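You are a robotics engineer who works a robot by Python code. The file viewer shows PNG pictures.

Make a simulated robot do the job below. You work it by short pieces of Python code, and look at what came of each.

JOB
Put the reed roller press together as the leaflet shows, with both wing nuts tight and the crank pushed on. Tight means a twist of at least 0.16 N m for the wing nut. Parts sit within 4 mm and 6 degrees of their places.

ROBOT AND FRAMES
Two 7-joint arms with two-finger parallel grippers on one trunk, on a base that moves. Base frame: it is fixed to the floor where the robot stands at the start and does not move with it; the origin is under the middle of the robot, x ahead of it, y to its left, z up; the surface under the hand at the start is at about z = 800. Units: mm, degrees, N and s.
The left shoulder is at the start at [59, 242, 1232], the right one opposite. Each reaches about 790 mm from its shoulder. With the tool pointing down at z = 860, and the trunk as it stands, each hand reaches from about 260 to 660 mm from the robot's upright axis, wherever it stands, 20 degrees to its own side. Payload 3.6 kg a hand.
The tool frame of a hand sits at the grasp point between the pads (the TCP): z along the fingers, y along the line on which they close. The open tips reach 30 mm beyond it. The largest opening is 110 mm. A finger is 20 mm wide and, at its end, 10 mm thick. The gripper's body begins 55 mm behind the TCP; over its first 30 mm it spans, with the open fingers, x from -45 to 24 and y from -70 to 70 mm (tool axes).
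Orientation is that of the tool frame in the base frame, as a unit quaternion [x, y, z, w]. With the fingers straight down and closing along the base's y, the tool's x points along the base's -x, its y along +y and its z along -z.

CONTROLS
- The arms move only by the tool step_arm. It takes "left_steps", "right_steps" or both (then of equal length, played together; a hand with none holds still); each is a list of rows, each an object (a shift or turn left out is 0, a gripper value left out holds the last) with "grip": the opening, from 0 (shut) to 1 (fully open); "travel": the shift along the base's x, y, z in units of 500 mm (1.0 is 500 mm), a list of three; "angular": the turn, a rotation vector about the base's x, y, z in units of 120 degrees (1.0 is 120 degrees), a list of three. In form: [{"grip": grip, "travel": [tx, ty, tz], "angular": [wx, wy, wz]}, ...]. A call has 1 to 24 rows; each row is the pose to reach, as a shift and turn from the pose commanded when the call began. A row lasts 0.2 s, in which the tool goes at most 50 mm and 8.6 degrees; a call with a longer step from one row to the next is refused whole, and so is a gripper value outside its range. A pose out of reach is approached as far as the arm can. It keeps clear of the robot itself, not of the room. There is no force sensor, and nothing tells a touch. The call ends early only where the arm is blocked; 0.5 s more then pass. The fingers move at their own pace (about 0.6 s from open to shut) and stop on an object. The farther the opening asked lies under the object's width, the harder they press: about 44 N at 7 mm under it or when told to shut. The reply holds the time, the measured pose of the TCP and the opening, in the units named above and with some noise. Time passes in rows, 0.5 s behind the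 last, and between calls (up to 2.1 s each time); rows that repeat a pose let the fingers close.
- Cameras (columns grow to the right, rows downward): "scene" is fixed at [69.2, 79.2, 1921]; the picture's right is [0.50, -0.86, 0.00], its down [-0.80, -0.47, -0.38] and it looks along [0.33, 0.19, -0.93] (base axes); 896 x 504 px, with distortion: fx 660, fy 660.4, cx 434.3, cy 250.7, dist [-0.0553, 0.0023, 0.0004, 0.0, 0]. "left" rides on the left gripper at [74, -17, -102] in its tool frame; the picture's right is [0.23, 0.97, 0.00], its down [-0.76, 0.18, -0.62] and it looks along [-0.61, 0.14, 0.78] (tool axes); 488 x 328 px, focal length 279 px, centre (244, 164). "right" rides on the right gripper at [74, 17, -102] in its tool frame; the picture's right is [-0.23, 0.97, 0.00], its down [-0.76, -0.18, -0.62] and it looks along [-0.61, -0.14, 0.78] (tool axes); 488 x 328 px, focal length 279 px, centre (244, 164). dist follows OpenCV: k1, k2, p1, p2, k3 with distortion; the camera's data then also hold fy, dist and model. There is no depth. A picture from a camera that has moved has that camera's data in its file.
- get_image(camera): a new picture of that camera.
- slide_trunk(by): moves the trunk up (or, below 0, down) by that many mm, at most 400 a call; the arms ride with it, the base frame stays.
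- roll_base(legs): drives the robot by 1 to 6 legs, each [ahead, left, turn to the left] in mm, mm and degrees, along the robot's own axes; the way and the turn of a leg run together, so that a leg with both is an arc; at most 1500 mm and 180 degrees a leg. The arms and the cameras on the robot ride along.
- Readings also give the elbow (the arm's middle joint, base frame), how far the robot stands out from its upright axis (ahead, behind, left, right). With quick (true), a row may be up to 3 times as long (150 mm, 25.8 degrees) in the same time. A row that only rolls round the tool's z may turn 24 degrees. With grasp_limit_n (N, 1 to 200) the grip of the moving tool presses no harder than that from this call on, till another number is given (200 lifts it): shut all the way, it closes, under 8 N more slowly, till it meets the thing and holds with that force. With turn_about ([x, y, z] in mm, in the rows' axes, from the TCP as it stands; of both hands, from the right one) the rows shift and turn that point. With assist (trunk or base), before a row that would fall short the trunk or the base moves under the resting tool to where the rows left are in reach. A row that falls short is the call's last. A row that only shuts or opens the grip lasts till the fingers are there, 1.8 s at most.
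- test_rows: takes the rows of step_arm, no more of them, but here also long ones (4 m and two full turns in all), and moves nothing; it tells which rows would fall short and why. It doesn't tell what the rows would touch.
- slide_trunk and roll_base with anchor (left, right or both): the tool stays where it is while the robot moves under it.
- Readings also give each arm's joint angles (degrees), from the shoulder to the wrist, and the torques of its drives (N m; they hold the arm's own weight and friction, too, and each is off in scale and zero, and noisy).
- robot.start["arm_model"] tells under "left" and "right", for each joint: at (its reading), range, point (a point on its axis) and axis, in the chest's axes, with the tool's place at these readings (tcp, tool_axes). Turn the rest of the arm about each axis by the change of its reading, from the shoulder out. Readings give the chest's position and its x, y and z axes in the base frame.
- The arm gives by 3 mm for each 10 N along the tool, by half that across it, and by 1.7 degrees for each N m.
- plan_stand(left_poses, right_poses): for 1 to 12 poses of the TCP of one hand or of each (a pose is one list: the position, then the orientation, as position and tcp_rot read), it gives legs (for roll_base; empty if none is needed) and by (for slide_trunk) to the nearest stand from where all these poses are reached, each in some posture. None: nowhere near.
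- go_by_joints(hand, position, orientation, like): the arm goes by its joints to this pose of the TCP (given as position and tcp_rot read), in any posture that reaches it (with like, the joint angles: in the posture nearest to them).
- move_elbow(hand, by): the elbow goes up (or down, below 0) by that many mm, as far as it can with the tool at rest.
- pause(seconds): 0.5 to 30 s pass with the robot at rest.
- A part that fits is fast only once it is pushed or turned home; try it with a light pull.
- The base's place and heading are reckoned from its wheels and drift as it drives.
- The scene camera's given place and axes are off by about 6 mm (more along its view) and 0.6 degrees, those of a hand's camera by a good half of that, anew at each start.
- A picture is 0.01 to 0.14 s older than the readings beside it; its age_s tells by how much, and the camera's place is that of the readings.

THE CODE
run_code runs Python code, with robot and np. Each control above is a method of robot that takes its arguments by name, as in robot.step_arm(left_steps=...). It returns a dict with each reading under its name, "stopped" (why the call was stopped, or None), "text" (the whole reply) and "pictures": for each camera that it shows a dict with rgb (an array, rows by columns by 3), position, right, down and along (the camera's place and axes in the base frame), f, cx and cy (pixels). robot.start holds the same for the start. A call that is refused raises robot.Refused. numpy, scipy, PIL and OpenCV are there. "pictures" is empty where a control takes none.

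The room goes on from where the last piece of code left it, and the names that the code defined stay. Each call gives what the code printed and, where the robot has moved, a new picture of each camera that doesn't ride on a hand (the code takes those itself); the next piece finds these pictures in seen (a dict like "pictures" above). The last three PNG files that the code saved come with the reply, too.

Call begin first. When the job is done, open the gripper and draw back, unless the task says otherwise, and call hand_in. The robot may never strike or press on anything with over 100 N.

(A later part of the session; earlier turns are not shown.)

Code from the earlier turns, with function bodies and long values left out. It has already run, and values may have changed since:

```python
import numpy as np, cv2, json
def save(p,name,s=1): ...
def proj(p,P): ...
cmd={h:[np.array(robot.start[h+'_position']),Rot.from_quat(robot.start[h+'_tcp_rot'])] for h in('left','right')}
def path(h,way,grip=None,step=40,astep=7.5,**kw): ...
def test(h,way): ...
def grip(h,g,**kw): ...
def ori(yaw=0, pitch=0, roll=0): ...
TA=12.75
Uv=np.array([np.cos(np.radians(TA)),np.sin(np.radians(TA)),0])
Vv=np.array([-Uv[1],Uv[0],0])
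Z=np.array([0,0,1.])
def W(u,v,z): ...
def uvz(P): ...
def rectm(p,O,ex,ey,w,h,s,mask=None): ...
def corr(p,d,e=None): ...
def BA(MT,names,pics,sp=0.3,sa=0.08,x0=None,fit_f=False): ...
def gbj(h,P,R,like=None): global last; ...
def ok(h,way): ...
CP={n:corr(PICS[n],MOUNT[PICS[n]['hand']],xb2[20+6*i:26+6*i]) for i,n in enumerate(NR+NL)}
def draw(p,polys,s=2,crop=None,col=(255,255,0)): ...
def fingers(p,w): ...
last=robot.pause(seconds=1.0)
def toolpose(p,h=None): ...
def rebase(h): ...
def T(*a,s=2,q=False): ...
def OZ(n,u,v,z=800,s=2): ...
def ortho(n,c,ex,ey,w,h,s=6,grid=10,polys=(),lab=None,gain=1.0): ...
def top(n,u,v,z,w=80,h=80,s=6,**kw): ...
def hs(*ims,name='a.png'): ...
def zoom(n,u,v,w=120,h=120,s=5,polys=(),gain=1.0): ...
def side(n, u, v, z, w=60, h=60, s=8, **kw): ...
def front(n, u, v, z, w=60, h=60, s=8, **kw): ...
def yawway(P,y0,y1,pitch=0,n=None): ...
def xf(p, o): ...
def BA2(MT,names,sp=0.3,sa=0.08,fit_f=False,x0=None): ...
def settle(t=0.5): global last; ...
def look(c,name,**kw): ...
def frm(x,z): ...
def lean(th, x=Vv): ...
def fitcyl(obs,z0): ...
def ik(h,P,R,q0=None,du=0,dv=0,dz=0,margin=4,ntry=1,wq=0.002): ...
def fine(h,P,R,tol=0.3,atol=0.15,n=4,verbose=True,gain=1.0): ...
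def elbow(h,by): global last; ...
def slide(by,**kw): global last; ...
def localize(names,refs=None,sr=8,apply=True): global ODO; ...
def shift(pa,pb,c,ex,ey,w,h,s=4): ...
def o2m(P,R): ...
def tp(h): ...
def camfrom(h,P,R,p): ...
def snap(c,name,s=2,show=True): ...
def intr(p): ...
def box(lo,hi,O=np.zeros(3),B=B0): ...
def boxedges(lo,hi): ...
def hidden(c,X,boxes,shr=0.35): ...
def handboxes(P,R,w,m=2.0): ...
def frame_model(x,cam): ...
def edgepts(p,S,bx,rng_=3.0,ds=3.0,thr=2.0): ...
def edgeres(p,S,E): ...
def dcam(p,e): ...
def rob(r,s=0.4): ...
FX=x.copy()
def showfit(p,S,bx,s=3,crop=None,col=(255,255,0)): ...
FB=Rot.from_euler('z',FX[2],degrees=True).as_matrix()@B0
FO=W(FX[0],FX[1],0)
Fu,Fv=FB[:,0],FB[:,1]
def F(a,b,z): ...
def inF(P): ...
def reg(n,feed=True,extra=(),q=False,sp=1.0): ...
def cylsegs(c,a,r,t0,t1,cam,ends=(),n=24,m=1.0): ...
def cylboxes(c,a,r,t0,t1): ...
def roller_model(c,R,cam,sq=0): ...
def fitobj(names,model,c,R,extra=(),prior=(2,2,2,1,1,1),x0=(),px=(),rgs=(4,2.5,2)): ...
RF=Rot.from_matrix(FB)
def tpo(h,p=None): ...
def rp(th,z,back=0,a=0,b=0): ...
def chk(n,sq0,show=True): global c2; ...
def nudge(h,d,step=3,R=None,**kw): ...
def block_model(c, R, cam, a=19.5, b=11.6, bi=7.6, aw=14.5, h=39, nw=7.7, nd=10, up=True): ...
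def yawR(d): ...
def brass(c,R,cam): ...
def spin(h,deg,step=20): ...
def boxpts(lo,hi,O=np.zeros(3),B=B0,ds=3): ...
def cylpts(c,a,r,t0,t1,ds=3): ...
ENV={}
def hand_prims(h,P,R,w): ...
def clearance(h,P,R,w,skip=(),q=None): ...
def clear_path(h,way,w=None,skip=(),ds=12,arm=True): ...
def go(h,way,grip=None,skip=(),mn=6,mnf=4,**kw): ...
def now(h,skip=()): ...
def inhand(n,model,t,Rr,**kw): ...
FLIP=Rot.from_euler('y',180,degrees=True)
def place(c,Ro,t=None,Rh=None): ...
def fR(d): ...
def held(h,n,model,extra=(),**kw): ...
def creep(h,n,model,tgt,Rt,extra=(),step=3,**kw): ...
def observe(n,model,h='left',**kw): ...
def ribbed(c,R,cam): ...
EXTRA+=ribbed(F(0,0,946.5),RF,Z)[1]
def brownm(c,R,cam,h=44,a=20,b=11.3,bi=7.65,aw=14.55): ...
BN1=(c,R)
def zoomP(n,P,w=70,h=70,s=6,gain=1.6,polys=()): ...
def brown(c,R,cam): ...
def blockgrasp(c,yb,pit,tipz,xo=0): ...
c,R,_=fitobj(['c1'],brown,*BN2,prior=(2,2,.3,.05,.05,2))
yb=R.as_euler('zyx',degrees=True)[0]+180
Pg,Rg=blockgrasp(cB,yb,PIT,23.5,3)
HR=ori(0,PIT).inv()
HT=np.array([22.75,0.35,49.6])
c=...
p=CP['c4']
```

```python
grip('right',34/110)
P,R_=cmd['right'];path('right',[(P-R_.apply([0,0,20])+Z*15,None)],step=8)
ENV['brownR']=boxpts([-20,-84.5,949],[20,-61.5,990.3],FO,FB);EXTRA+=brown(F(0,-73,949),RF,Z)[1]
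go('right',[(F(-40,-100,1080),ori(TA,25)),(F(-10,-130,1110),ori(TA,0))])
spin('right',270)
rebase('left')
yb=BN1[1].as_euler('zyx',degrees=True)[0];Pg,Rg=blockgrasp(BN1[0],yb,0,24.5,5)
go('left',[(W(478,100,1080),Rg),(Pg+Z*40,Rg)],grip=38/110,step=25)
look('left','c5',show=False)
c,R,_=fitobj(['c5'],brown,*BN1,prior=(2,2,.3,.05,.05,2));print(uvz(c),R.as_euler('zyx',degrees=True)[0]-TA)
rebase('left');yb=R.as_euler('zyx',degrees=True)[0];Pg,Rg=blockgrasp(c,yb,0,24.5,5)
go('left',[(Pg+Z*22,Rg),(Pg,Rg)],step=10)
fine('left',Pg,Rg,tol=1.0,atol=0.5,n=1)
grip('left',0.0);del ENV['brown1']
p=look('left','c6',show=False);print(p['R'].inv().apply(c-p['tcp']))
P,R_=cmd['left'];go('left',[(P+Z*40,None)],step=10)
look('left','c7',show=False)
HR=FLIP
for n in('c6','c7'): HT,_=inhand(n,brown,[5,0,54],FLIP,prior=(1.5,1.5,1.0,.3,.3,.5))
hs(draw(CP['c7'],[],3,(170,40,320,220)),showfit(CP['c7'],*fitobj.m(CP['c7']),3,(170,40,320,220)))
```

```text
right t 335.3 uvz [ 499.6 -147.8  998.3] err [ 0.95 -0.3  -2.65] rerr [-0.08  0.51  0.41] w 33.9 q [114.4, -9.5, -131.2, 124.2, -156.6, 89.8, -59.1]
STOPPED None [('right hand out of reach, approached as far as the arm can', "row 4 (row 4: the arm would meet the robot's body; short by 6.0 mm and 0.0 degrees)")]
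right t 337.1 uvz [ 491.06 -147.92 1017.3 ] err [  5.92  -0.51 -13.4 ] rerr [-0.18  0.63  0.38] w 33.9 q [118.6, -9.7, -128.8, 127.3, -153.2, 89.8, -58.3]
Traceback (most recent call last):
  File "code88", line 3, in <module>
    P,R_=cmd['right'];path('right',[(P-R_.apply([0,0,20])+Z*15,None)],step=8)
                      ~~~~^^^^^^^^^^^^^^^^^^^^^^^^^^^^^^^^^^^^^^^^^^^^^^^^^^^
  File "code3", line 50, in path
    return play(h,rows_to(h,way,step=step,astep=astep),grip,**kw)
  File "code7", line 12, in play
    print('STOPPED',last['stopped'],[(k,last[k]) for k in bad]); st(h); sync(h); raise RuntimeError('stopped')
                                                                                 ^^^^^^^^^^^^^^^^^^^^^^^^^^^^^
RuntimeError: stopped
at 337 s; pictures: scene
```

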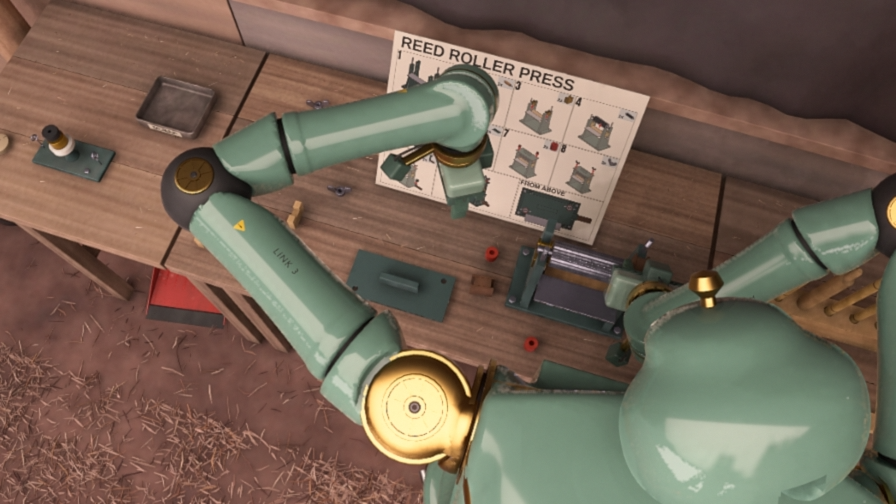

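```python
ENV['brownR']=boxpts([-20,-84.5,949],[20,-61.5,990.3],FO,FB);EXTRA+=brown(F(0,-73,949),RF,Z)[1]
P,R_=cmd['right']
go('right',[(P+Z*25+Uv*5,ori(TA,33)),(F(-15,-75,1085),ori(TA,15)),(F(-10,-130,1110),ori(TA,0))],step=15,mnf=3)
spin('right',270)
rebase('left')
yb=BN1[1].as_euler('zyx',degrees=True)[0];Pg,Rg=blockgrasp(BN1[0],yb,0,24.5,5)
go('left',[(W(478,100,1080),Rg),(Pg+Z*40,Rg)],grip=38/110,step=25)
look('left','c5',show=False)
c,R,_=fitobj(['c5'],brown,*BN1,prior=(2,2,.3,.05,.05,2));print(uvz(c),R.as_euler('zyx',degrees=True)[0]-TA)
rebase('left');yb=R.as_euler('zyx',degrees=True)[0];Pg,Rg=blockgrasp(c,yb,0,24.5,-5)
go('left',[(Pg+Z*22,Rg),(Pg,Rg)],step=10)
fine('left',Pg,Rg,tol=1.0,atol=0.5,n=1)
grip('left',0.0);del ENV['brown1']
p=look('left','c6',show=False);t0_=p['R'].inv().apply(c-p['tcp']);print(t0_)
P,R_=cmd['left'];go('left',[(P+Z*40,None)],step=10)
look('left','c7',show=False)
HR=FLIP
for n in('c6','c7'): HT,_=inhand(n,brown,t0_,FLIP,prior=(1.5,1.5,1.0,.3,.3,.5))
hs(draw(CP['c7'],[],3,(170,40,320,220)),showfit(CP['c7'],*fitobj.m(CP['c7']),3,(170,40,320,220)))
```

```text
closest ('fing', (7.0, 'brownR', 0))
right t 339.5 uvz [ 505.41 -205.51 1109.5 ] err [ 0.37 -0.61 -0.5 ] rerr [ 0.2  -0.25 -0.35] w 33.9 q [121.9, 21.6, -112.9, 115.3, -94.9, 81.5, -117.7]
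right t 342.9 uvz [ 504.9 -205.5 1109.3] err [-0.14 -0.6  -0.7 ] rerr [ 0.   -0.   -0.25] w 33.9 q [110.8, 24.5, -101.5, 115.0, -107.4, 95.4, 149.7]
  closest ('back', (18.6, 'cheeks', 21))
left t 345.6 uvz [476.04  71.6  894.1 ] err [ 1.02 -1.02 -1.09] rerr [-0.31  0.34  0.28] w 37.8 q [73.3, 52.0, -102.4, 120.1, 88.1, -85.8, 16.7]
fit ['c5'] F [-42.01 151.76 800.63] d [-0.01 -0.57 -0.06 -0.   -0.   -0.23] sd [0.07 0.14 0.27 0.05 0.05 0.2 ] n 120 med 0.22
[474.31  77.   800.63] -82.23589290286466
  closest ('fing', (7.5, 'brown1', 2))
left t 347.6 uvz [476.85  82.9  854.8 ] err [ 3.22  0.95 -0.33] rerr [-0.08  0.08 -0.15] w 37.8 q [68.1, 51.6, -103.0, 115.5, 81.4, -80.6, 12.6]
fine left [(0.8, 0.17)] at [474.39  81.89 854.86] err [ 0.75 -0.07 -0.27] [-0.12 -0.02 -0.11]
left t 348.3 uvz [476.93  82.78 855.1 ] err [2.54 0.9  0.24] rerr [-0.04  0.02 -0.04] w 21.6 q [68.1, 51.6, -103.0, 115.5, 81.4, -80.6, 12.6]
[-4.26 -0.36 54.5 ]
left t 350.0 uvz [474.34  84.5  896.3 ] err [-0.04  2.61  1.44] rerr [-0.04  0.02 -0.04] w 21.6 q [74.1, 54.2, -103.5, 121.1, 87.3, -84.6, 14.9]
fit ['c6'] F [-41.64 151.38 800.53] d [ 0.37 -0.38 -0.09 -0.25 -0.03 -0.01] sd [0.19 0.3  0.48 0.27 0.21 0.31] n 91 med 0.26
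in hand [-4.69 -0.05 54.6 ] [ 0.   -0.25  0.01]
fit ['c7'] F [-42.86 153.92 841.44] d [ 0.39 -0.18  0.17 -0.24 -0.09 -0.03] sd [0.18 0.28 0.39 0.25 0.2  0.28] n 96 med 0.25
in hand [-4.5   0.   54.33] [-0.06 -0.25  0.03]
at 351 s; pictures: scene, a.png
```

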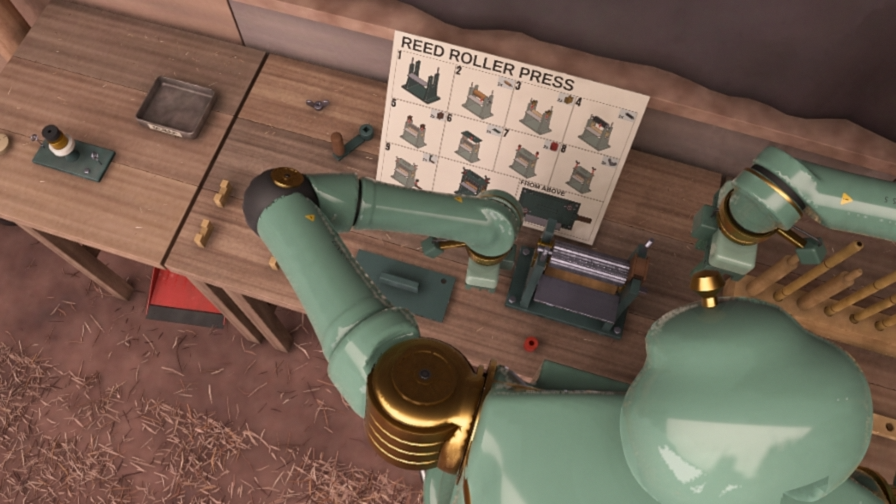

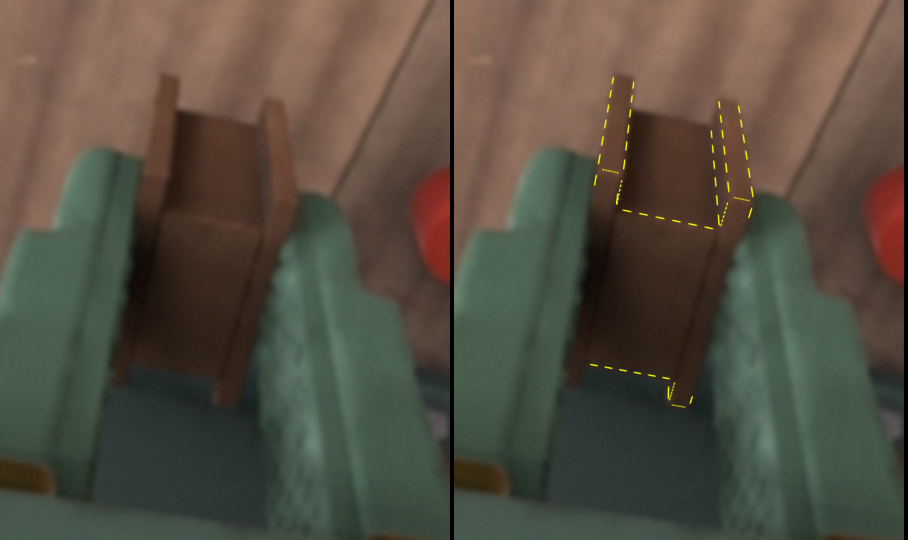

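```python
HT=np.array([-4.55,0,54.0])
go('left',[(W(478,100,1110),None),(W(510,40,1115),ori(TA,0)),place(F(0,73,1050),fR(0)),place(F(0,73,992),fR(0))],step=25)
held('left','c8',brown)
creep('left','c8',brown,(0,73,986),fR(0))
rebase('right');go('right',[(F(10,-70,1085),ori(TA-270,25))])
c,R,_=observe('c9',brown,prior=(1.5,.5,1.5,.3,.3,.3))
p=CP['c9'];u,v=proj(p,c)[0].astype(int);cr=(u-50,max(0,v-50),u+50,v+50)
hs(draw(CP['c8'],[],3,(170,0,320,170)),showfit(p,*fitobj.m(p),5,cr))
```

```text
closest ('fing', (14.9, 'studL', 43))
left t 356.4 uvz [ 514.76   -0.62 1045.5 ] err [ 3.35  1.3  -0.5 ] rerr [0.24 0.09 0.03] w 21.6 q [106.9, 37.9, -110.5, 120.6, 117.7, -88.3, 106.2]
reg c8 [-0.56 -0.18 -0.56  0.01  0.    0.01] sd [0.25 0.21 0.8 ] n 66 med 0.23 tcp F [  -4.15   74.23 1045.87]
held at F [  0.27  74.36 991.86] rot [0.   0.13 0.14]
held at F [ -0.37  72.66 985.38] rot [0.01 0.16 0.09]
right t 359.5 uvz [ 526.71 -146.25 1086.5 ] err [ 1.4  -1.26  1.5 ] rerr [ 0.15  0.18 -0.16] w 33.9 q [94.8, 28.7, -92.0, 113.0, -108.8, 74.4, 153.2]
reg c9 [ 0.2   0.73  0.27  0.02 -0.02 -0.03] sd [0.28 0.36 0.5 ] n 72 med 0.19 tcp F [  10.3   -70.67 1087.12]
pred [  0.28  72.78 985.93]
fit ['c9'] F [ -0.48  72.81 986.29] d [-0.76  0.04  0.36 -0.02  0.02 -0.03] sd [0.22 0.49 0.4  0.29 0.28 0.29] n 28 med 0.07
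at 360 s; pictures: scene, a.png
```

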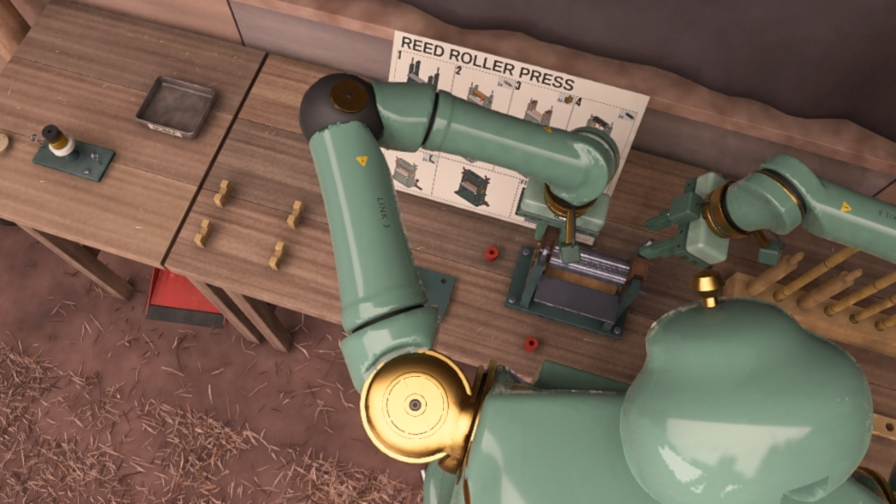

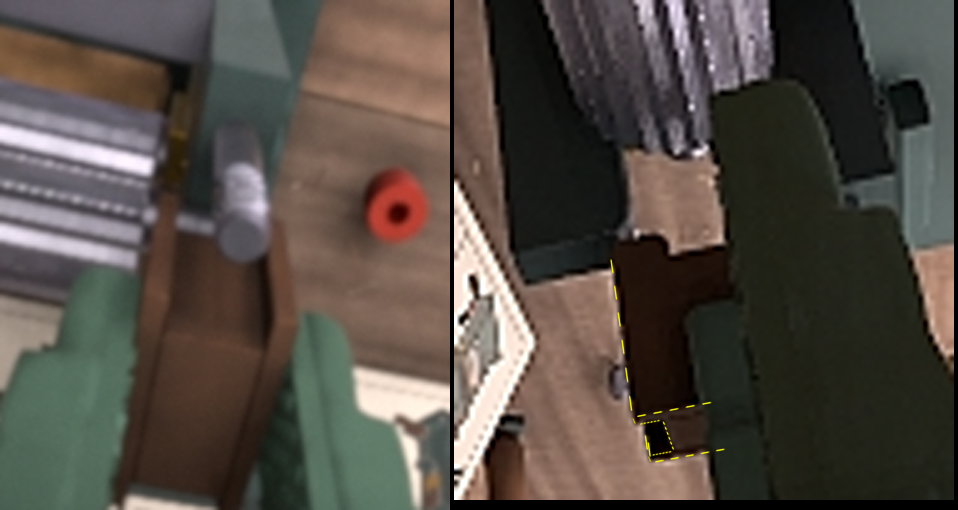

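```python
grip('right',1.0)
c,_=creep('left','c8',brown,(0,73,982),fR(0))
if abs(c[1]-73)>0.6 or abs(c[0])>1.2: c,_=creep('left','c8',brown,(0,73,981.5),fR(0))
assert abs(c[1]-73)<0.9
for z in(976,970,962,954):
    c,_=creep('left','c8',brown,(0,73.1,z),fR(0),step=2.5);assert c[2]<z+2.6
c,_=creep('left','c8',brown,(0,73,949),fR(0),step=2);print(last['left_joint torques'])
c,R,_=observe('c9',brown,prior=(1.5,.5,1.5,.3,.3,.3))
p=CP['c9'];u,v=proj(p,c+Z*20)[0].astype(int);cr=(u-50,max(0,v-50),u+50,v+50)
hs(draw(CP['c8'],[],3,(170,0,320,170)),draw(p,[],5,cr))
```

```text
right t 360.8 uvz [ 526.51 -145.79 1086.6 ] err [ 0.9  -0.13 -0.52] rerr [-0.05  0.12 -0.  ] w 109.9 q [94.7, 28.7, -92.0, 113.0, -108.8, 74.3, 153.2]
held at F [ -0.04  73.32 980.98] rot [-0.01  0.1   0.19]
held at F [ -0.23  72.71 976.33] rot [-0.02 -0.   -0.34]
held at F [  0.66  73.13 968.76] rot [-0.07 -0.15  0.08]
held at F [ -0.28  72.78 961.99] rot [-0.05 -0.2   0.04]
held at F [ -0.42  73.1  955.93] rot [ 0.24 -0.05  0.03]
held at F [  0.44  73.59 948.21] rot [0.24 0.06 0.01]
[13.48, 1.22, 6.31, -0.64, -0.14, 0.03, 0.04]
reg c9 [ 0.    0.27 -0.03  0.01 -0.01 -0.04] sd [0.28 0.35 0.48] n 67 med 0.19 tcp F [  10.2   -69.93 1087.11]
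pred [  0.41  73.59 948.21]
fit ['c9'] F [  0.53  73.73 948.99] d [ 0.12  0.14  0.78 -0.03 -0.03  0.  ] sd [0.23 0.48 0.54 0.3  0.29 0.3 ] n 33 med 0.35
at 370 s; pictures: scene, a.png
```

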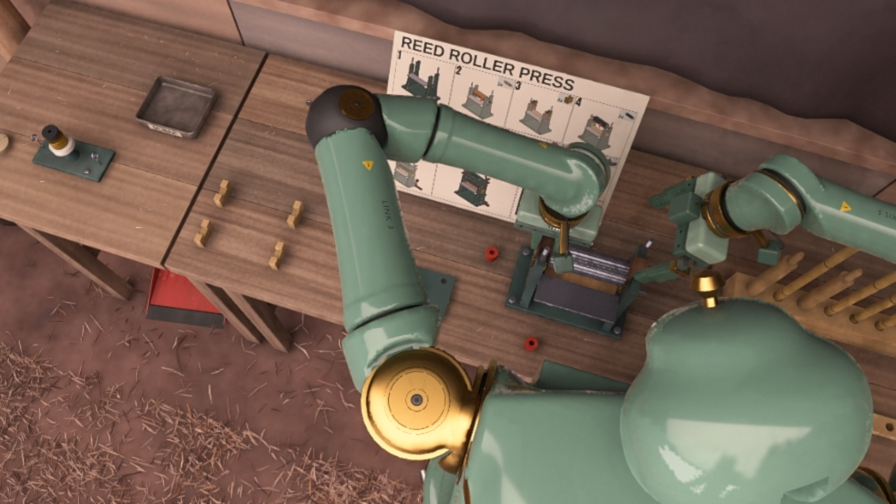

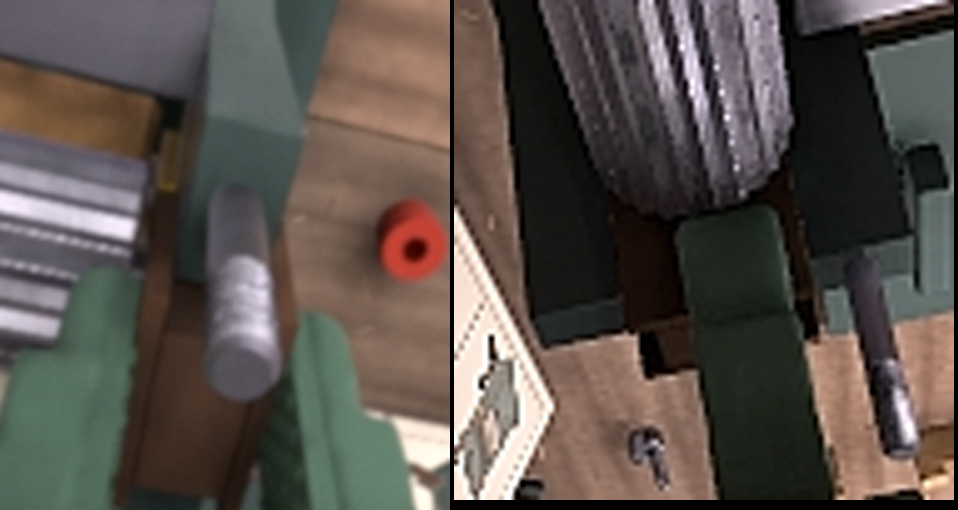

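```python
grip('left',34/110)
P,R_=cmd['left'];path('left',[(P+Z*30,None)],step=8)
ENV['brownL']=boxpts([-20,61.5,949],[20,84.5,990.3],FO,FB);EXTRA+=brown(F(0,73,949),RF,Z)[1]
go('left',[(P+Z*90,None),(W(450,200,1080),ori(TA,0)),(W(410,235,930),ori(TA,0))],grip=1.0)
look('left','d1',show=False)
go('left',[(W(425,250,950),ori(TA-90,0))]);look('left','d2',show=False)
save(np.vstack([np.hstack([top(n,425,225,806.5,230,120,3.5,grid=10,gain=1.3) for n in nn]) for nn in(('d1','d2'),('p8','p3'))]),'a.png')
```

```text
left t 371.0 uvz [ 513.19   -1.19 1003.8 ] err [1.28 0.17 1.58] rerr [ 0.    0.02 -0.04] w 33.8 q [100.9, 37.0, -112.3, 119.1, 109.8, -84.8, 106.2]
left t 372.2 uvz [ 513.17   -1.29 1033.7 ] err [1.26 0.08 1.48] rerr [ 0.    0.02 -0.04] w 33.8 q [105.2, 37.6, -111.2, 120.3, 115.2, -87.0, 106.3]
  closest ('fing', (19.0, 'studL', 0))
left t 375.1 uvz [409.55 232.24 930.5 ] err [-0.45 -2.76  0.5 ] rerr [-0.1   0.13 -0.12] w 109.8 q [94.4, 87.1, -123.6, 130.4, 88.0, -76.5, 69.8]
left t 378.3 uvz [425.43 248.02 950.7 ] err [ 0.43 -1.98  0.7 ] rerr [ 0.25  0.05 -0.25] w 109.8 q [91.8, 88.6, -114.9, 127.9, 95.1, -81.0, -24.5]
at 379 s; pictures: scene, a.png
```

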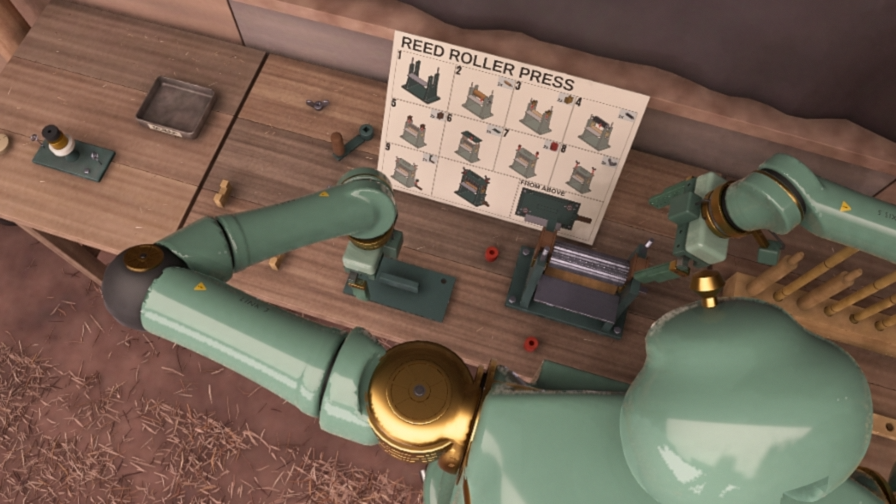

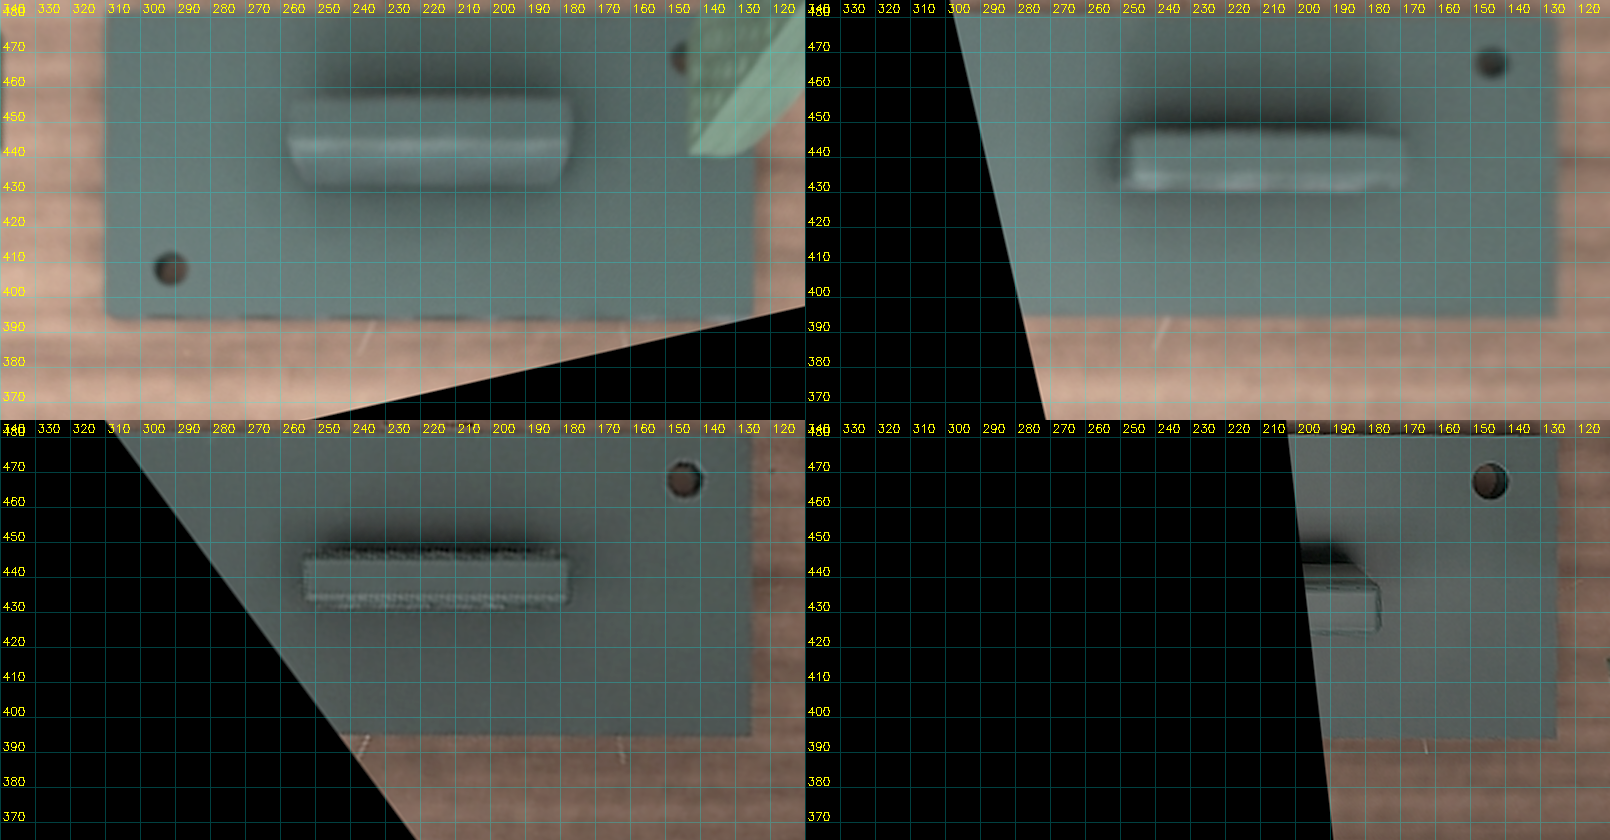

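```python
def circ(c,ax,r,n=16):
    x=np.cross(ax,Uv if abs(ax@Uv)<.9 else Vv);x/=np.linalg.norm(x);y=np.cross(ax,x);an=np.linspace(0,2*np.pi,n+1);P=c+r*1.012*(np.outer(np.cos(an),x)+np.outer(np.sin(an),y));return [(P[i],P[i+1]) for i in range(n)]
def platem(c,R,cam,t=6,hu=43,hv=92,rh=5,su=30,sv=73,hh=22):
    B=R.as_matrix();S=[(c+B@a,c+B@b) for a,b in boxedges(np.array([-hu,-hv,0]),np.array([hu,hv,t])) if a[2]==t and b[2]==t]
    for s in(1,-1): S+=circ(c+B@[-s*su,s*sv,t],B[:,2],rh)
    return np.array(S),[box([-hu,-hv,0],[hu,hv,t],c,B),box([-8,-36,0],[8,36,t+hh],c,B)]
c,R,xs=fitobj(['p8','p3','p2','p4','p9','p1'],platem,W(437.7,217.7,800.6),yawR(0),prior=(2,2,.1,.02,.02,2),x0=[6,43,92,5,30,73],px=[2,1,1,1,.3,.3]);print(uvz(c),R.as_euler('zyx',degrees=True)[0]-TA)
PLS=xs
def plate(c,R,cam): return platem(c,R,cam,*PLS)
c,R,_=fitobj(['d1','d2'],plate,c,R,prior=(2,2,.5,.02,.02,2));print(uvz(c),R.as_euler('zyx',degrees=True)[0]-TA);PLT=(c,R)
T('p2',157,169,'p3',300,76)
```

```text
fit ['p8', 'p3', 'p2', 'p4', 'p9', 'p1'] F [-78.79 292.89 800.6 ] d [ 0.47  0.61  0.    0.   -0.   -0.26  7.93 42.94 92.07  5.1  29.84 72.98] sd [0.04 0.31 0.1  0.02 0.02 0.03 0.16 0.04 0.31 0.08 0.11 0.28] n 819 med 0.12
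[438.17 218.31 800.6 ] -0.26414469778138283
fit ['d1', 'd2'] F [-79.37 292.02 800.37] d [-0.58 -0.87 -0.23  0.   -0.    0.05] sd [0.05 0.08 0.12 0.02 0.02 0.05] n 367 med 0.19
[437.58 217.44 800.37] -0.2175429162955922
uvz [437.42 182.55 829.06] [0.48, 0.48]
at 379 s; pictures: none, as the robot has not moved
```

```python
c,R=PLT;ENV['plate']=np.vstack([boxpts([-43,-92,0],[43,92,8],c,R.as_matrix(),5),boxpts([-7,-35,8],[7,35,30],c,R.as_matrix())])
yb=R.as_euler('zyx',degrees=True)[0]-90;Rg=ori(yb,0);Pg=c+Z*42.8
rebase('left')
go('left',[(Pg+Z*35,Rg)],grip=32/110,step=25)
fine('left',Pg+Z*24,Rg,tol=0.8,atol=0.3,n=1)
go('left',[(Pg,Rg)],step=8,mnf=3)
fine('left',Pg,Rg,tol=0.8,atol=0.3,n=2)
grip('left',0.0);del ENV['plate']
p=look('left','d3',show=False);t0_=p['R'].inv().apply(c-p['tcp']);R0_=p['R'].inv()*R;print(t0_)
P,R_=cmd['left'];go('left',[(P+Z*10,None)],step=5);go('left',[(P+Z*60,None)],step=15)
look('left','d4',show=False);HR=lean(0,Fv).inv()*RF
print(np.degrees((R0_*HR.inv()).as_rotvec()))
for n in('d3','d4'): HT,HR2=inhand(n,plate,t0_,HR,prior=(1,1,.5,.3,.3,.5))
save(showfit(CP['d4'],*fitobj.m(CP['d4']),2),'a.png')
```

```text
closest ('fing', (19.9, 'plate', 6))
left t 380.1 uvz [438.91 216.98 878.  ] err [ 1.33 -0.46 -0.17] rerr [ 0.11  0.23 -0.35] w 31.9 q [83.4, 74.5, -121.0, 120.0, 81.5, -66.7, -18.0]
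fine left [(10.92, 0.4), (0.96, 0.38)] at [438.43 217.36 867.63] err [ 0.84 -0.08  0.46] [ 0.21 -0.25  0.2 ]
  closest ('fing', (4.8, 'plate', 2))
left t 382.0 uvz [440.46 218.38 843.7 ] err [2.87 0.94 0.53] rerr [-0.29 -0.38  0.22] w 31.9 q [78.3, 71.0, -121.3, 114.7, 76.5, -59.9, -18.2]
fine left [(1.09, 0.52), (1.13, 0.47), (1.02, 0.3)] at [437.58 216.54 843.65] err [-0.01 -0.9   0.48] [ 0.18 -0.08 -0.22]
left t 383.9 uvz [439.   217.37 843.1 ] err [ 1.42  0.83 -0.55] rerr [ 0.05 -0.03  0.03] w 13.5 q [78.3, 70.6, -121.3, 115.1, 76.1, -60.7, -17.6]
[ 1.25 -0.16 43.4 ]
left t 385.3 uvz [437.78 216.52 853.2 ] err [ 0.2  -0.02 -0.45] rerr [-0.04 -0.1  -0.13] w 13.5 q [79.5, 72.0, -120.9, 116.7, 77.5, -62.5, -17.7]
left t 386.5 uvz [438.2  217.45 904.2 ] err [0.62 0.91 0.55] rerr [ 0.05 -0.03  0.03] w 13.5 q [85.3, 77.5, -118.2, 123.6, 85.0, -71.8, -17.5]
[ 0.13 -0.16 -0.27]
fit ['d3'] F [-79.17 292.01 800.76] d [ 0.19 -0.01  0.39  0.2  -0.03  0.13] sd [0.06 1.   0.15 0.23 0.3  0.12] n 104 med 0.16
in hand [ 1.25  0.03 43.01] [-0.03  0.2  -0.13]
fit ['d4'] F [-79.69 291.57 860.72] d [ 0.15 -0.01  0.29  0.1  -0.02  0.12] sd [0.06 1.   0.14 0.23 0.3  0.12] n 104 med 0.06
in hand [ 1.25 -0.01 43.11] [-0.02  0.1  -0.12]
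at 387 s; pictures: scene, a.png
```

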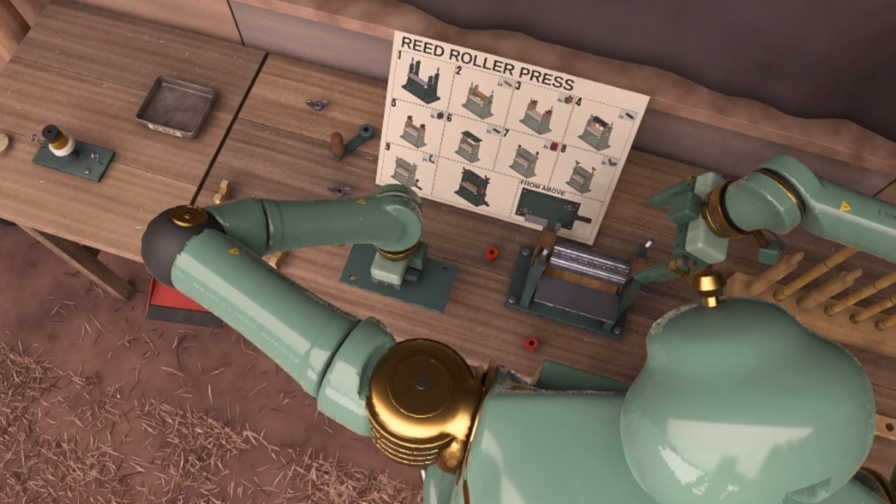

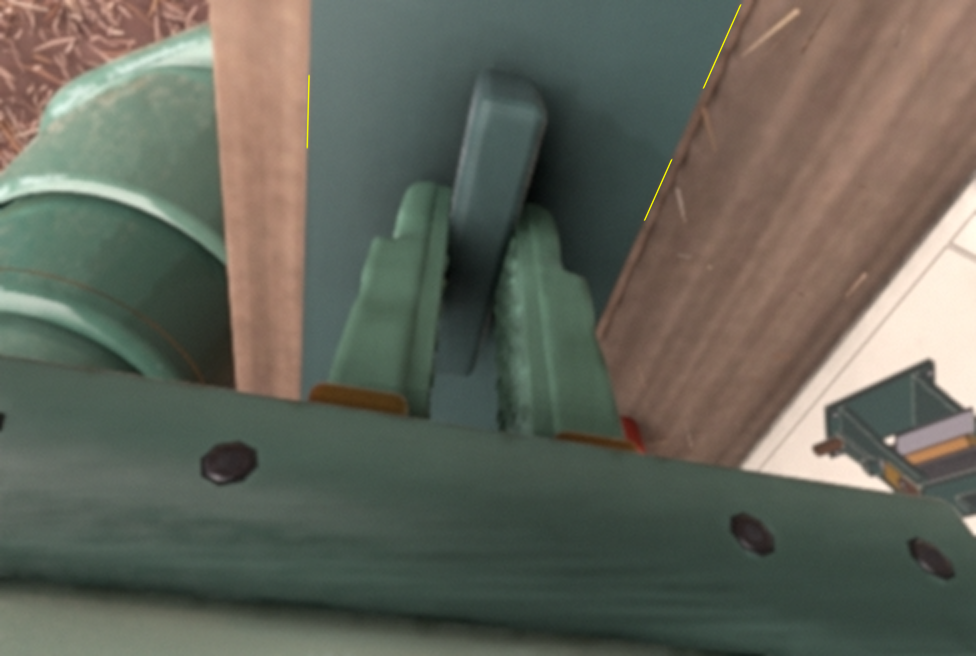

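```python
HT=np.array([1.25,0,43.0])
rebase('right');go('right',[(F(0,-150,1110),ori(TA-270,15))])
go('left',[(W(470,215,1120),None),place(F(0,150,1075),RF),place(F(0,0,1070),RF)],step=30)
fine('left',*place(F(0,0,1045),RF),n=1,tol=1)
go('left',[place(F(0,0,1034),RF)],step=6)
go('right',[(F(10,-140,1095),ori(TA-270,12))])
c,R,_=observe('d5',plate,prior=(2,2,2,.4,.4,.5))
go('right',[(F(10,-160,1050),ori(TA-270,35))])
c,R,_=observe('d6',plate,prior=(2,2,2,.4,.4,.5))
Pl,Rl=tp('left');c,R,_=fitobj(['d5','d6'],plate,c,R,extra=handboxes(Pl,Rl,14),prior=(2,2,2,.4,.4,.5));print('in hand',Rl.inv().apply(c-Pl),(RF.inv()*R).as_euler('zyx',degrees=True),(RF.inv()*Rl*HR).as_euler('zyx',degrees=True))
hs(*[showfit(CP[n],*fitobj.m(CP[n]),3,(130,20,370,220)) for n in('d5','d6')])
```

```text
right t 388.0 uvz [ 516.25 -226.01 1106.6 ] err [ 1.3  -1.07 -3.4 ] rerr [-0.04  0.02  0.19] w 109.9 q [103.9, 37.8, -97.4, 119.6, -105.9, 83.2, 146.5]
left t 392.3 uvz [ 517.66  -77.97 1113.1 ] err [ 2.03 -1.78  0.1 ] rerr [-0.18 -0.14  0.33] w 13.5 q [112.5, 25.1, -102.6, 113.4, 131.2, -94.8, 23.8]
fine left [(24.38, 0.44), (1.61, 0.29)] at [ 514.07  -76.21 1087.57] err [-1.55 -0.02 -0.43] [-0.18 -0.13 -0.19]
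left t 393.9 uvz [ 518.24  -76.77 1077.8 ] err [ 2.61 -0.57  0.8 ] rerr [ 0.22  0.46 -0.31] w 13.5 q [108.1, 24.7, -104.3, 113.2, 126.1, -92.8, 23.0]
right t 395.2 uvz [ 527.13 -215.55 1092.7 ] err [ 2.13 -0.56 -2.3 ] rerr [-0.08 -0.04  0.14] w 109.9 q [103.9, 33.3, -97.9, 115.7, -107.6, 86.0, 146.1]
reg d5 [-0.14 -0.02 -0.02  0.    0.02  0.  ] sd [0.33 0.44 0.5 ] n 63 med 0.1 tcp F [  11.02 -139.61 1092.59]
pred [   0.22   -0.27 1034.46]
fit ['d5'] F [   0.25    0.51 1034.97] d [ 0.03  0.78  0.51 -0.08  0.09  0.12] sd [0.35 0.43 0.55 0.36 0.28 0.28] n 86 med 0.09
right t 397.1 uvz [ 527.91 -236.54 1051.5 ] err [ 3.01 -1.56  1.5 ] rerr [ 0.01 -0.   -0.07] w 109.9 q [86.0, 49.9, -91.0, 120.3, -102.3, 62.6, 139.1]
reg d6 [ 0.2   0.18  0.28  0.02 -0.   -0.04] sd [0.26 0.38 0.34] n 117 med 0.1 tcp F [  10.49 -160.02 1052.04]
pred [   0.22    0.08 1034.44]
fit ['d6'] F [   0.55    0.03 1034.82] d [ 0.34 -0.05  0.38 -0.13  0.11 -0.02] sd [0.52 1.   0.47 0.32 0.18 0.42] n 72 med 0.08
fit ['d5', 'd6'] F [   0.26    0.6  1034.67] d [-0.29  0.57 -0.15 -0.    0.03  0.18] sd [0.3  0.17 0.43 0.28 0.16 0.24] n 157 med 0.09
in hand [ 2.08  0.02 42.75] [-0.06  0.6  -0.05] [-0.19  0.46  0.1 ]
at 398 s; pictures: scene, a.png
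```

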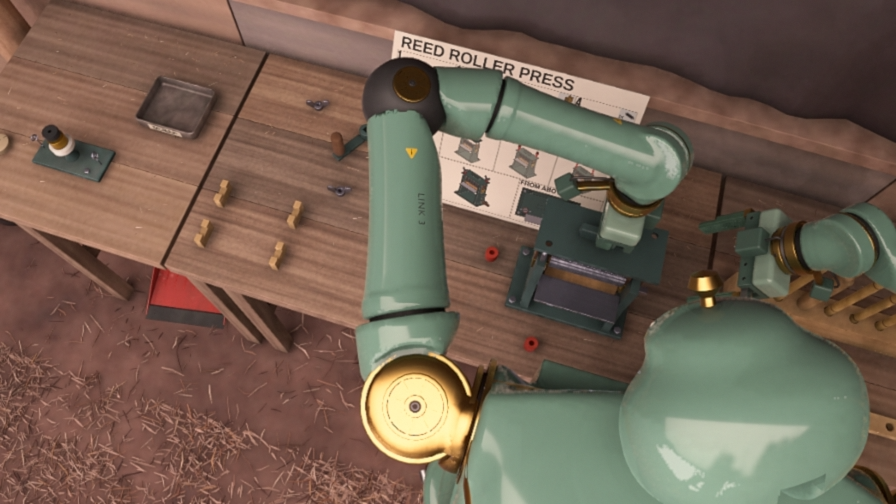

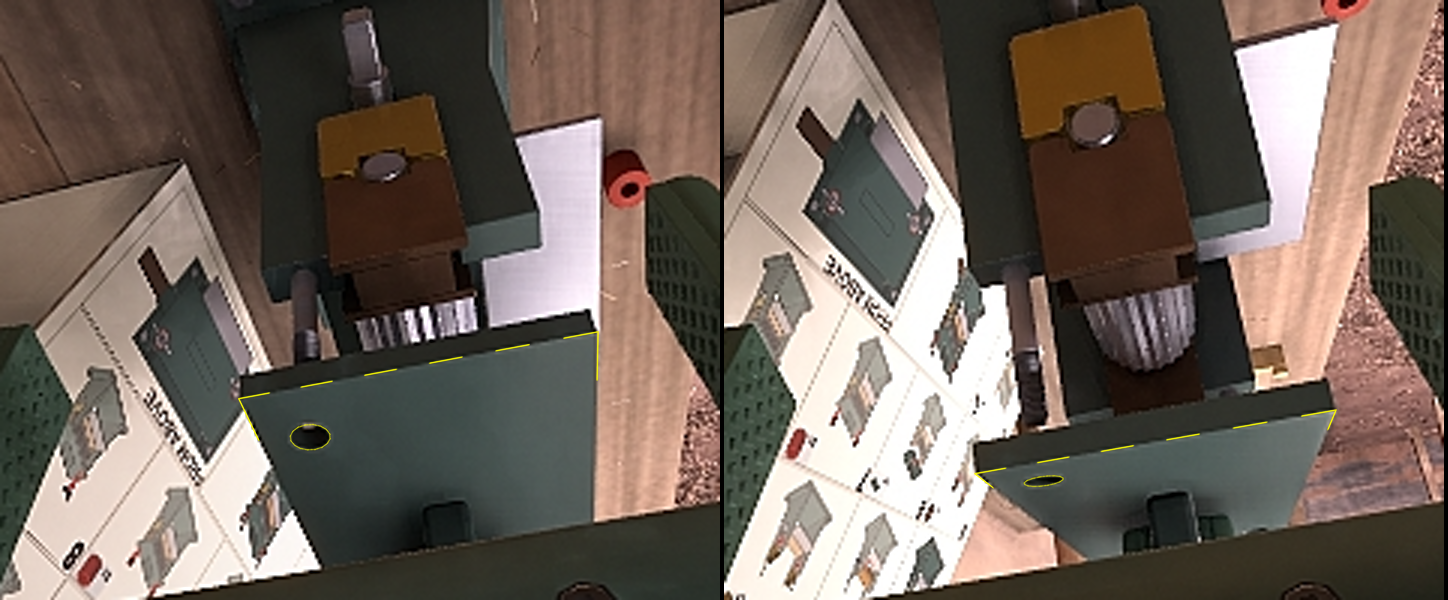

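```python
HT=np.array([1.9,0,42.8])
go('right',[(F(10,-140,1095),ori(TA-270,12)),(F(15,-125,1090),ori(TA-270,3))])
def pl_step(z,a=0,b=0,step=2):
    rebase('left');path('left',[place(F(a,b,z),RF)],step=step,verbose=False)
    Pl,Rl=tp('left');c=Pl+Rl.apply(HT);hb=handboxes(Pl,Rl,14,m=1);p=look('right','d7',show=False);reg('d7',extra=hb+plate(c,Rl*HR,Z)[1],q=True)
    c2,R2,_=fitobj(['d7'],plate,c,Rl*HR,extra=hb,prior=(1,1,.5,.2,.2,.25));print('   pred',inF(c),'rot',(RF.inv()*R2).as_euler('zyx',degrees=True),last['left_joint torques']);return inF(c2)
c=pl_step(1030.5)
c=pl_step(1028)
save(zoomP('d7',F(30,-73,1036),80,60,8,1.3),'a.png')
```

```text
right t 399.3 uvz [ 532.67 -200.09 1089.5 ] err [ 2.61 -0.08 -0.5 ] rerr [ 0.12  0.15 -0.32] w 109.9 q [107.1, 24.7, -101.4, 110.5, -108.9, 92.4, 146.8]
fit ['d7'] F [   0.13    0.42 1031.25] d [-0.01 -0.25  0.64 -0.14 -0.01  0.03] sd [0.22 0.27 0.33 0.18 0.17 0.16] n 90 med 0.08
   pred [   0.14    0.67 1030.6 ] rot [ 0.27 -0.28 -0.23] [15.3, 1.19, 7.68, -1.61, -0.03, 0.11, 0.03]
fit ['d7'] F [  -0.2     0.9  1028.57] d [-0.25  0.39  0.18 -0.08  0.02 -0.01] sd [0.22 0.26 0.33 0.18 0.18 0.16] n 89 med 0.08
   pred [   0.05    0.51 1028.39] rot [ 0.25 -0.12  0.24] [15.13, 1.98, 7.65, -1.54, -0.03, 0.08, 0.03]
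at 402 s; pictures: scene, a.png
```

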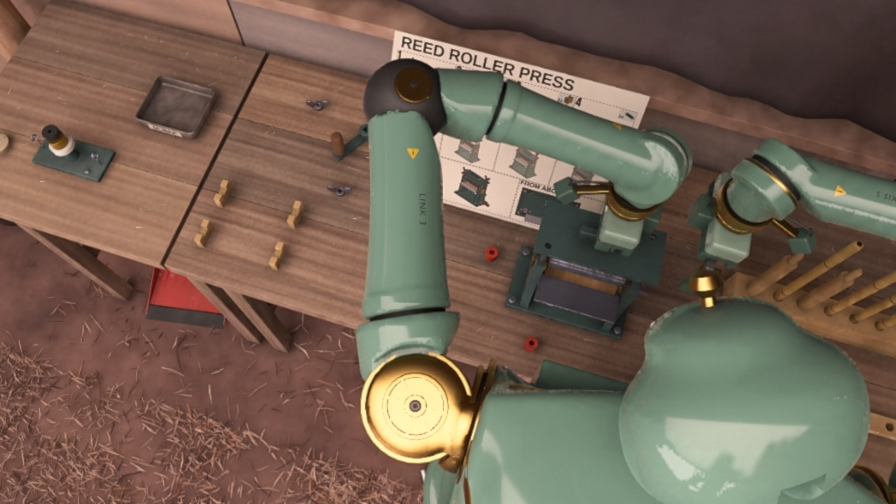

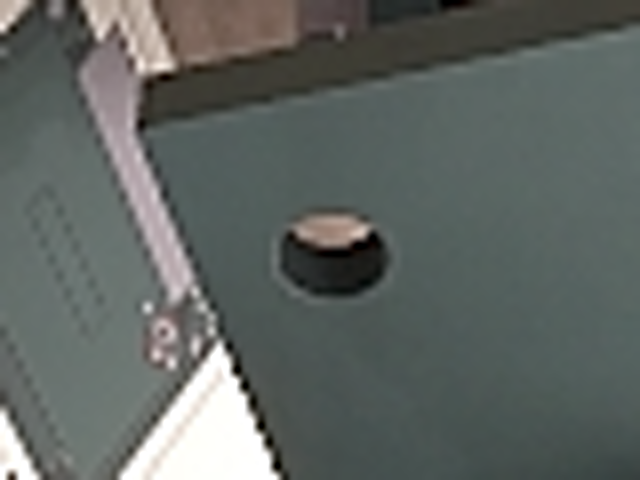

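```python
HT=np.array([2.1,0,42.7])
c=pl_step(1027,b=-0.2)
assert abs(c[1])<1.3 and abs(c[0])<1.2
c=pl_step(1023,b=0)
c=pl_step(c[2]-5,b=0)
save(zoomP('d7',F(30,-73,1028),80,60,6,1.3),'a.png')
```

```text
fit ['d7'] F [   0.87    0.02 1026.68] d [-0.05 -0.49  0.26 -0.08 -0.04  0.08] sd [0.21 0.26 0.32 0.18 0.18 0.16] n 91 med 0.08
   pred [   0.91    0.51 1026.42] rot [-0.31  0.29 -0.32] [15.22, 1.28, 7.66, -1.53, -0.01, 0.12, 0.04]
fit ['d7'] F [  -1.09   -0.16 1022.81] d [-0.36  0.06  0.14 -0.05  0.01  0.03] sd [0.2  0.25 0.32 0.18 0.18 0.15] n 95 med 0.08
   pred [  -0.74   -0.22 1022.67] rot [ 0.08 -0.26 -0.2 ] [14.95, 1.56, 7.57, -1.3, 0.17, 0.16, 0.09]
fit ['d7'] F [  -0.16   -0.13 1018.11] d [-0.13 -0.41  0.1  -0.02 -0.01 -0.03] sd [0.19 0.24 0.32 0.18 0.18 0.15] n 96 med 0.07
   pred [  -0.03    0.28 1018.01] rot [0.12 0.01 0.23] [15.5, 1.38, 7.74, -1.37, -0.02, 0.09, 0.04]
at 406 s; pictures: scene, a.png
```

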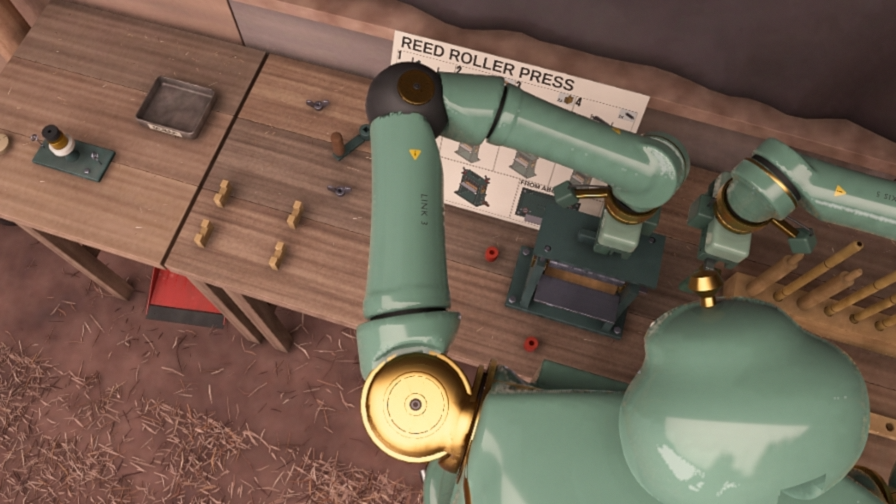

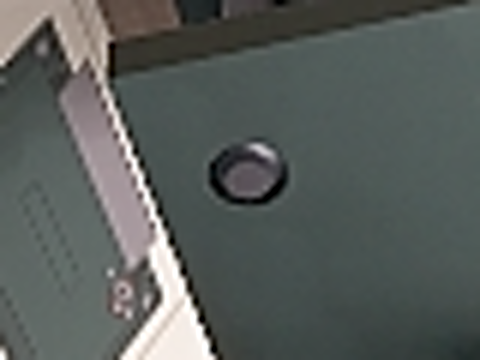

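```python
for z in(1008,998,992):
    c=pl_step(z,step=3);assert c[2]<z+2
c=pl_step(989.5)
grip('left',30/110)
P,R_=cmd['left'];path('left',[(P+Z*30,None)],step=8)
ENV['top']=np.vstack([boxpts([-43,-92,990.3],[43,92,998.3],FO,FB,4),boxpts([-7,-35,998],[7,35,1020],FO,FB)])
go('left',[(P+Z*90,None),(W(520,120,1120),ori(TA-60,0))])
look('right','d8',show=False);reg('d8',extra=plate(F(0,0,990.3),RF,Z)[1]);c,R,_=fitobj(['d8'],plate,F(0,0,990.3),RF,prior=(1,1,1,.4,.4,.5))
save(CP['d8'],'a.png',2)
```

```text
fit ['d7'] F [   1.11    0.3  1008.12] d [-0.24 -0.14  0.1  -0.03 -0.    0.06] sd [0.18 0.25 0.32 0.18 0.18 0.15] n 96 med 0.07
   pred [   1.34    0.44 1008.02] rot [ 0.05  0.05 -0.03] [15.64, 1.69, 7.86, -1.53, -0.3, 0.02, 0.03]
fit ['d7'] F [  0.09   0.08 998.21] d [-0.37  0.3   0.05 -0.03 -0.    0.08] sd [0.17 0.25 0.33 0.19 0.18 0.14] n 96 med 0.07
   pred [  0.45  -0.23 998.16] rot [ 0.03 -0.    0.01] [15.49, 1.5, 7.68, -1.06, -0.01, 0.1, 0.03]
fit ['d7'] F [ -0.57  -0.83 992.  ] d [-0.32 -0.1   0.18 -0.05 -0.01  0.03] sd [0.15 0.24 0.32 0.19 0.18 0.13] n 103 med 0.07
   pred [ -0.25  -0.73 991.82] rot [0.04 0.03 0.01] [15.53, 1.59, 7.66, -0.96, -0.02, 0.09, 0.03]
fit ['d7'] F [ -0.62   0.69 990.73] d [-0.34 -0.58  0.52 -0.09 -0.01  0.03] sd [0.15 0.25 0.33 0.19 0.18 0.14] n 103 med 0.07
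   pred [ -0.28   1.27 990.21] rot [ 0.05 -0.    0.08] [15.13, 0.97, 7.56, -0.75, 0.01, 0.26, 0.04]
left t 412.3 uvz [ 514.46  -76.22 1032.1 ] err [-1.16  0.82 -0.1 ] rerr [-0.18 -0.14  0.01] w 29.5 q [102.5, 24.4, -106.5, 113.5, 117.3, -89.2, 23.7]
left t 413.5 uvz [ 517.09  -76.4  1064.1 ] err [1.47 0.64 1.9 ] rerr [-0.18 -0.14  0.01] w 29.5 q [106.4, 24.9, -105.0, 113.9, 122.5, -91.1, 23.6]
left t 415.4 uvz [ 522.22  120.72 1120.8 ] err [2.22 0.72 0.8 ] rerr [-0.09  0.07 -0.04] w 29.5 q [120.4, 59.5, -111.6, 121.6, 132.7, -101.3, 30.4]
reg d8 [-0.01  0.13  0.    0.    0.01  0.  ] sd [0.32 0.49 1.  ] n 24 med 0.1 tcp F [  14.23 -124.74 1088.93]
fit ['d8'] F [ -1.05  -0.03 990.69] d [-1.05 -0.03  0.39  0.02 -0.34  0.05] sd [0.18 0.3  0.47 0.34 0.3  0.17] n 103 med 0.1
at 416 s; pictures: scene, a.png
```

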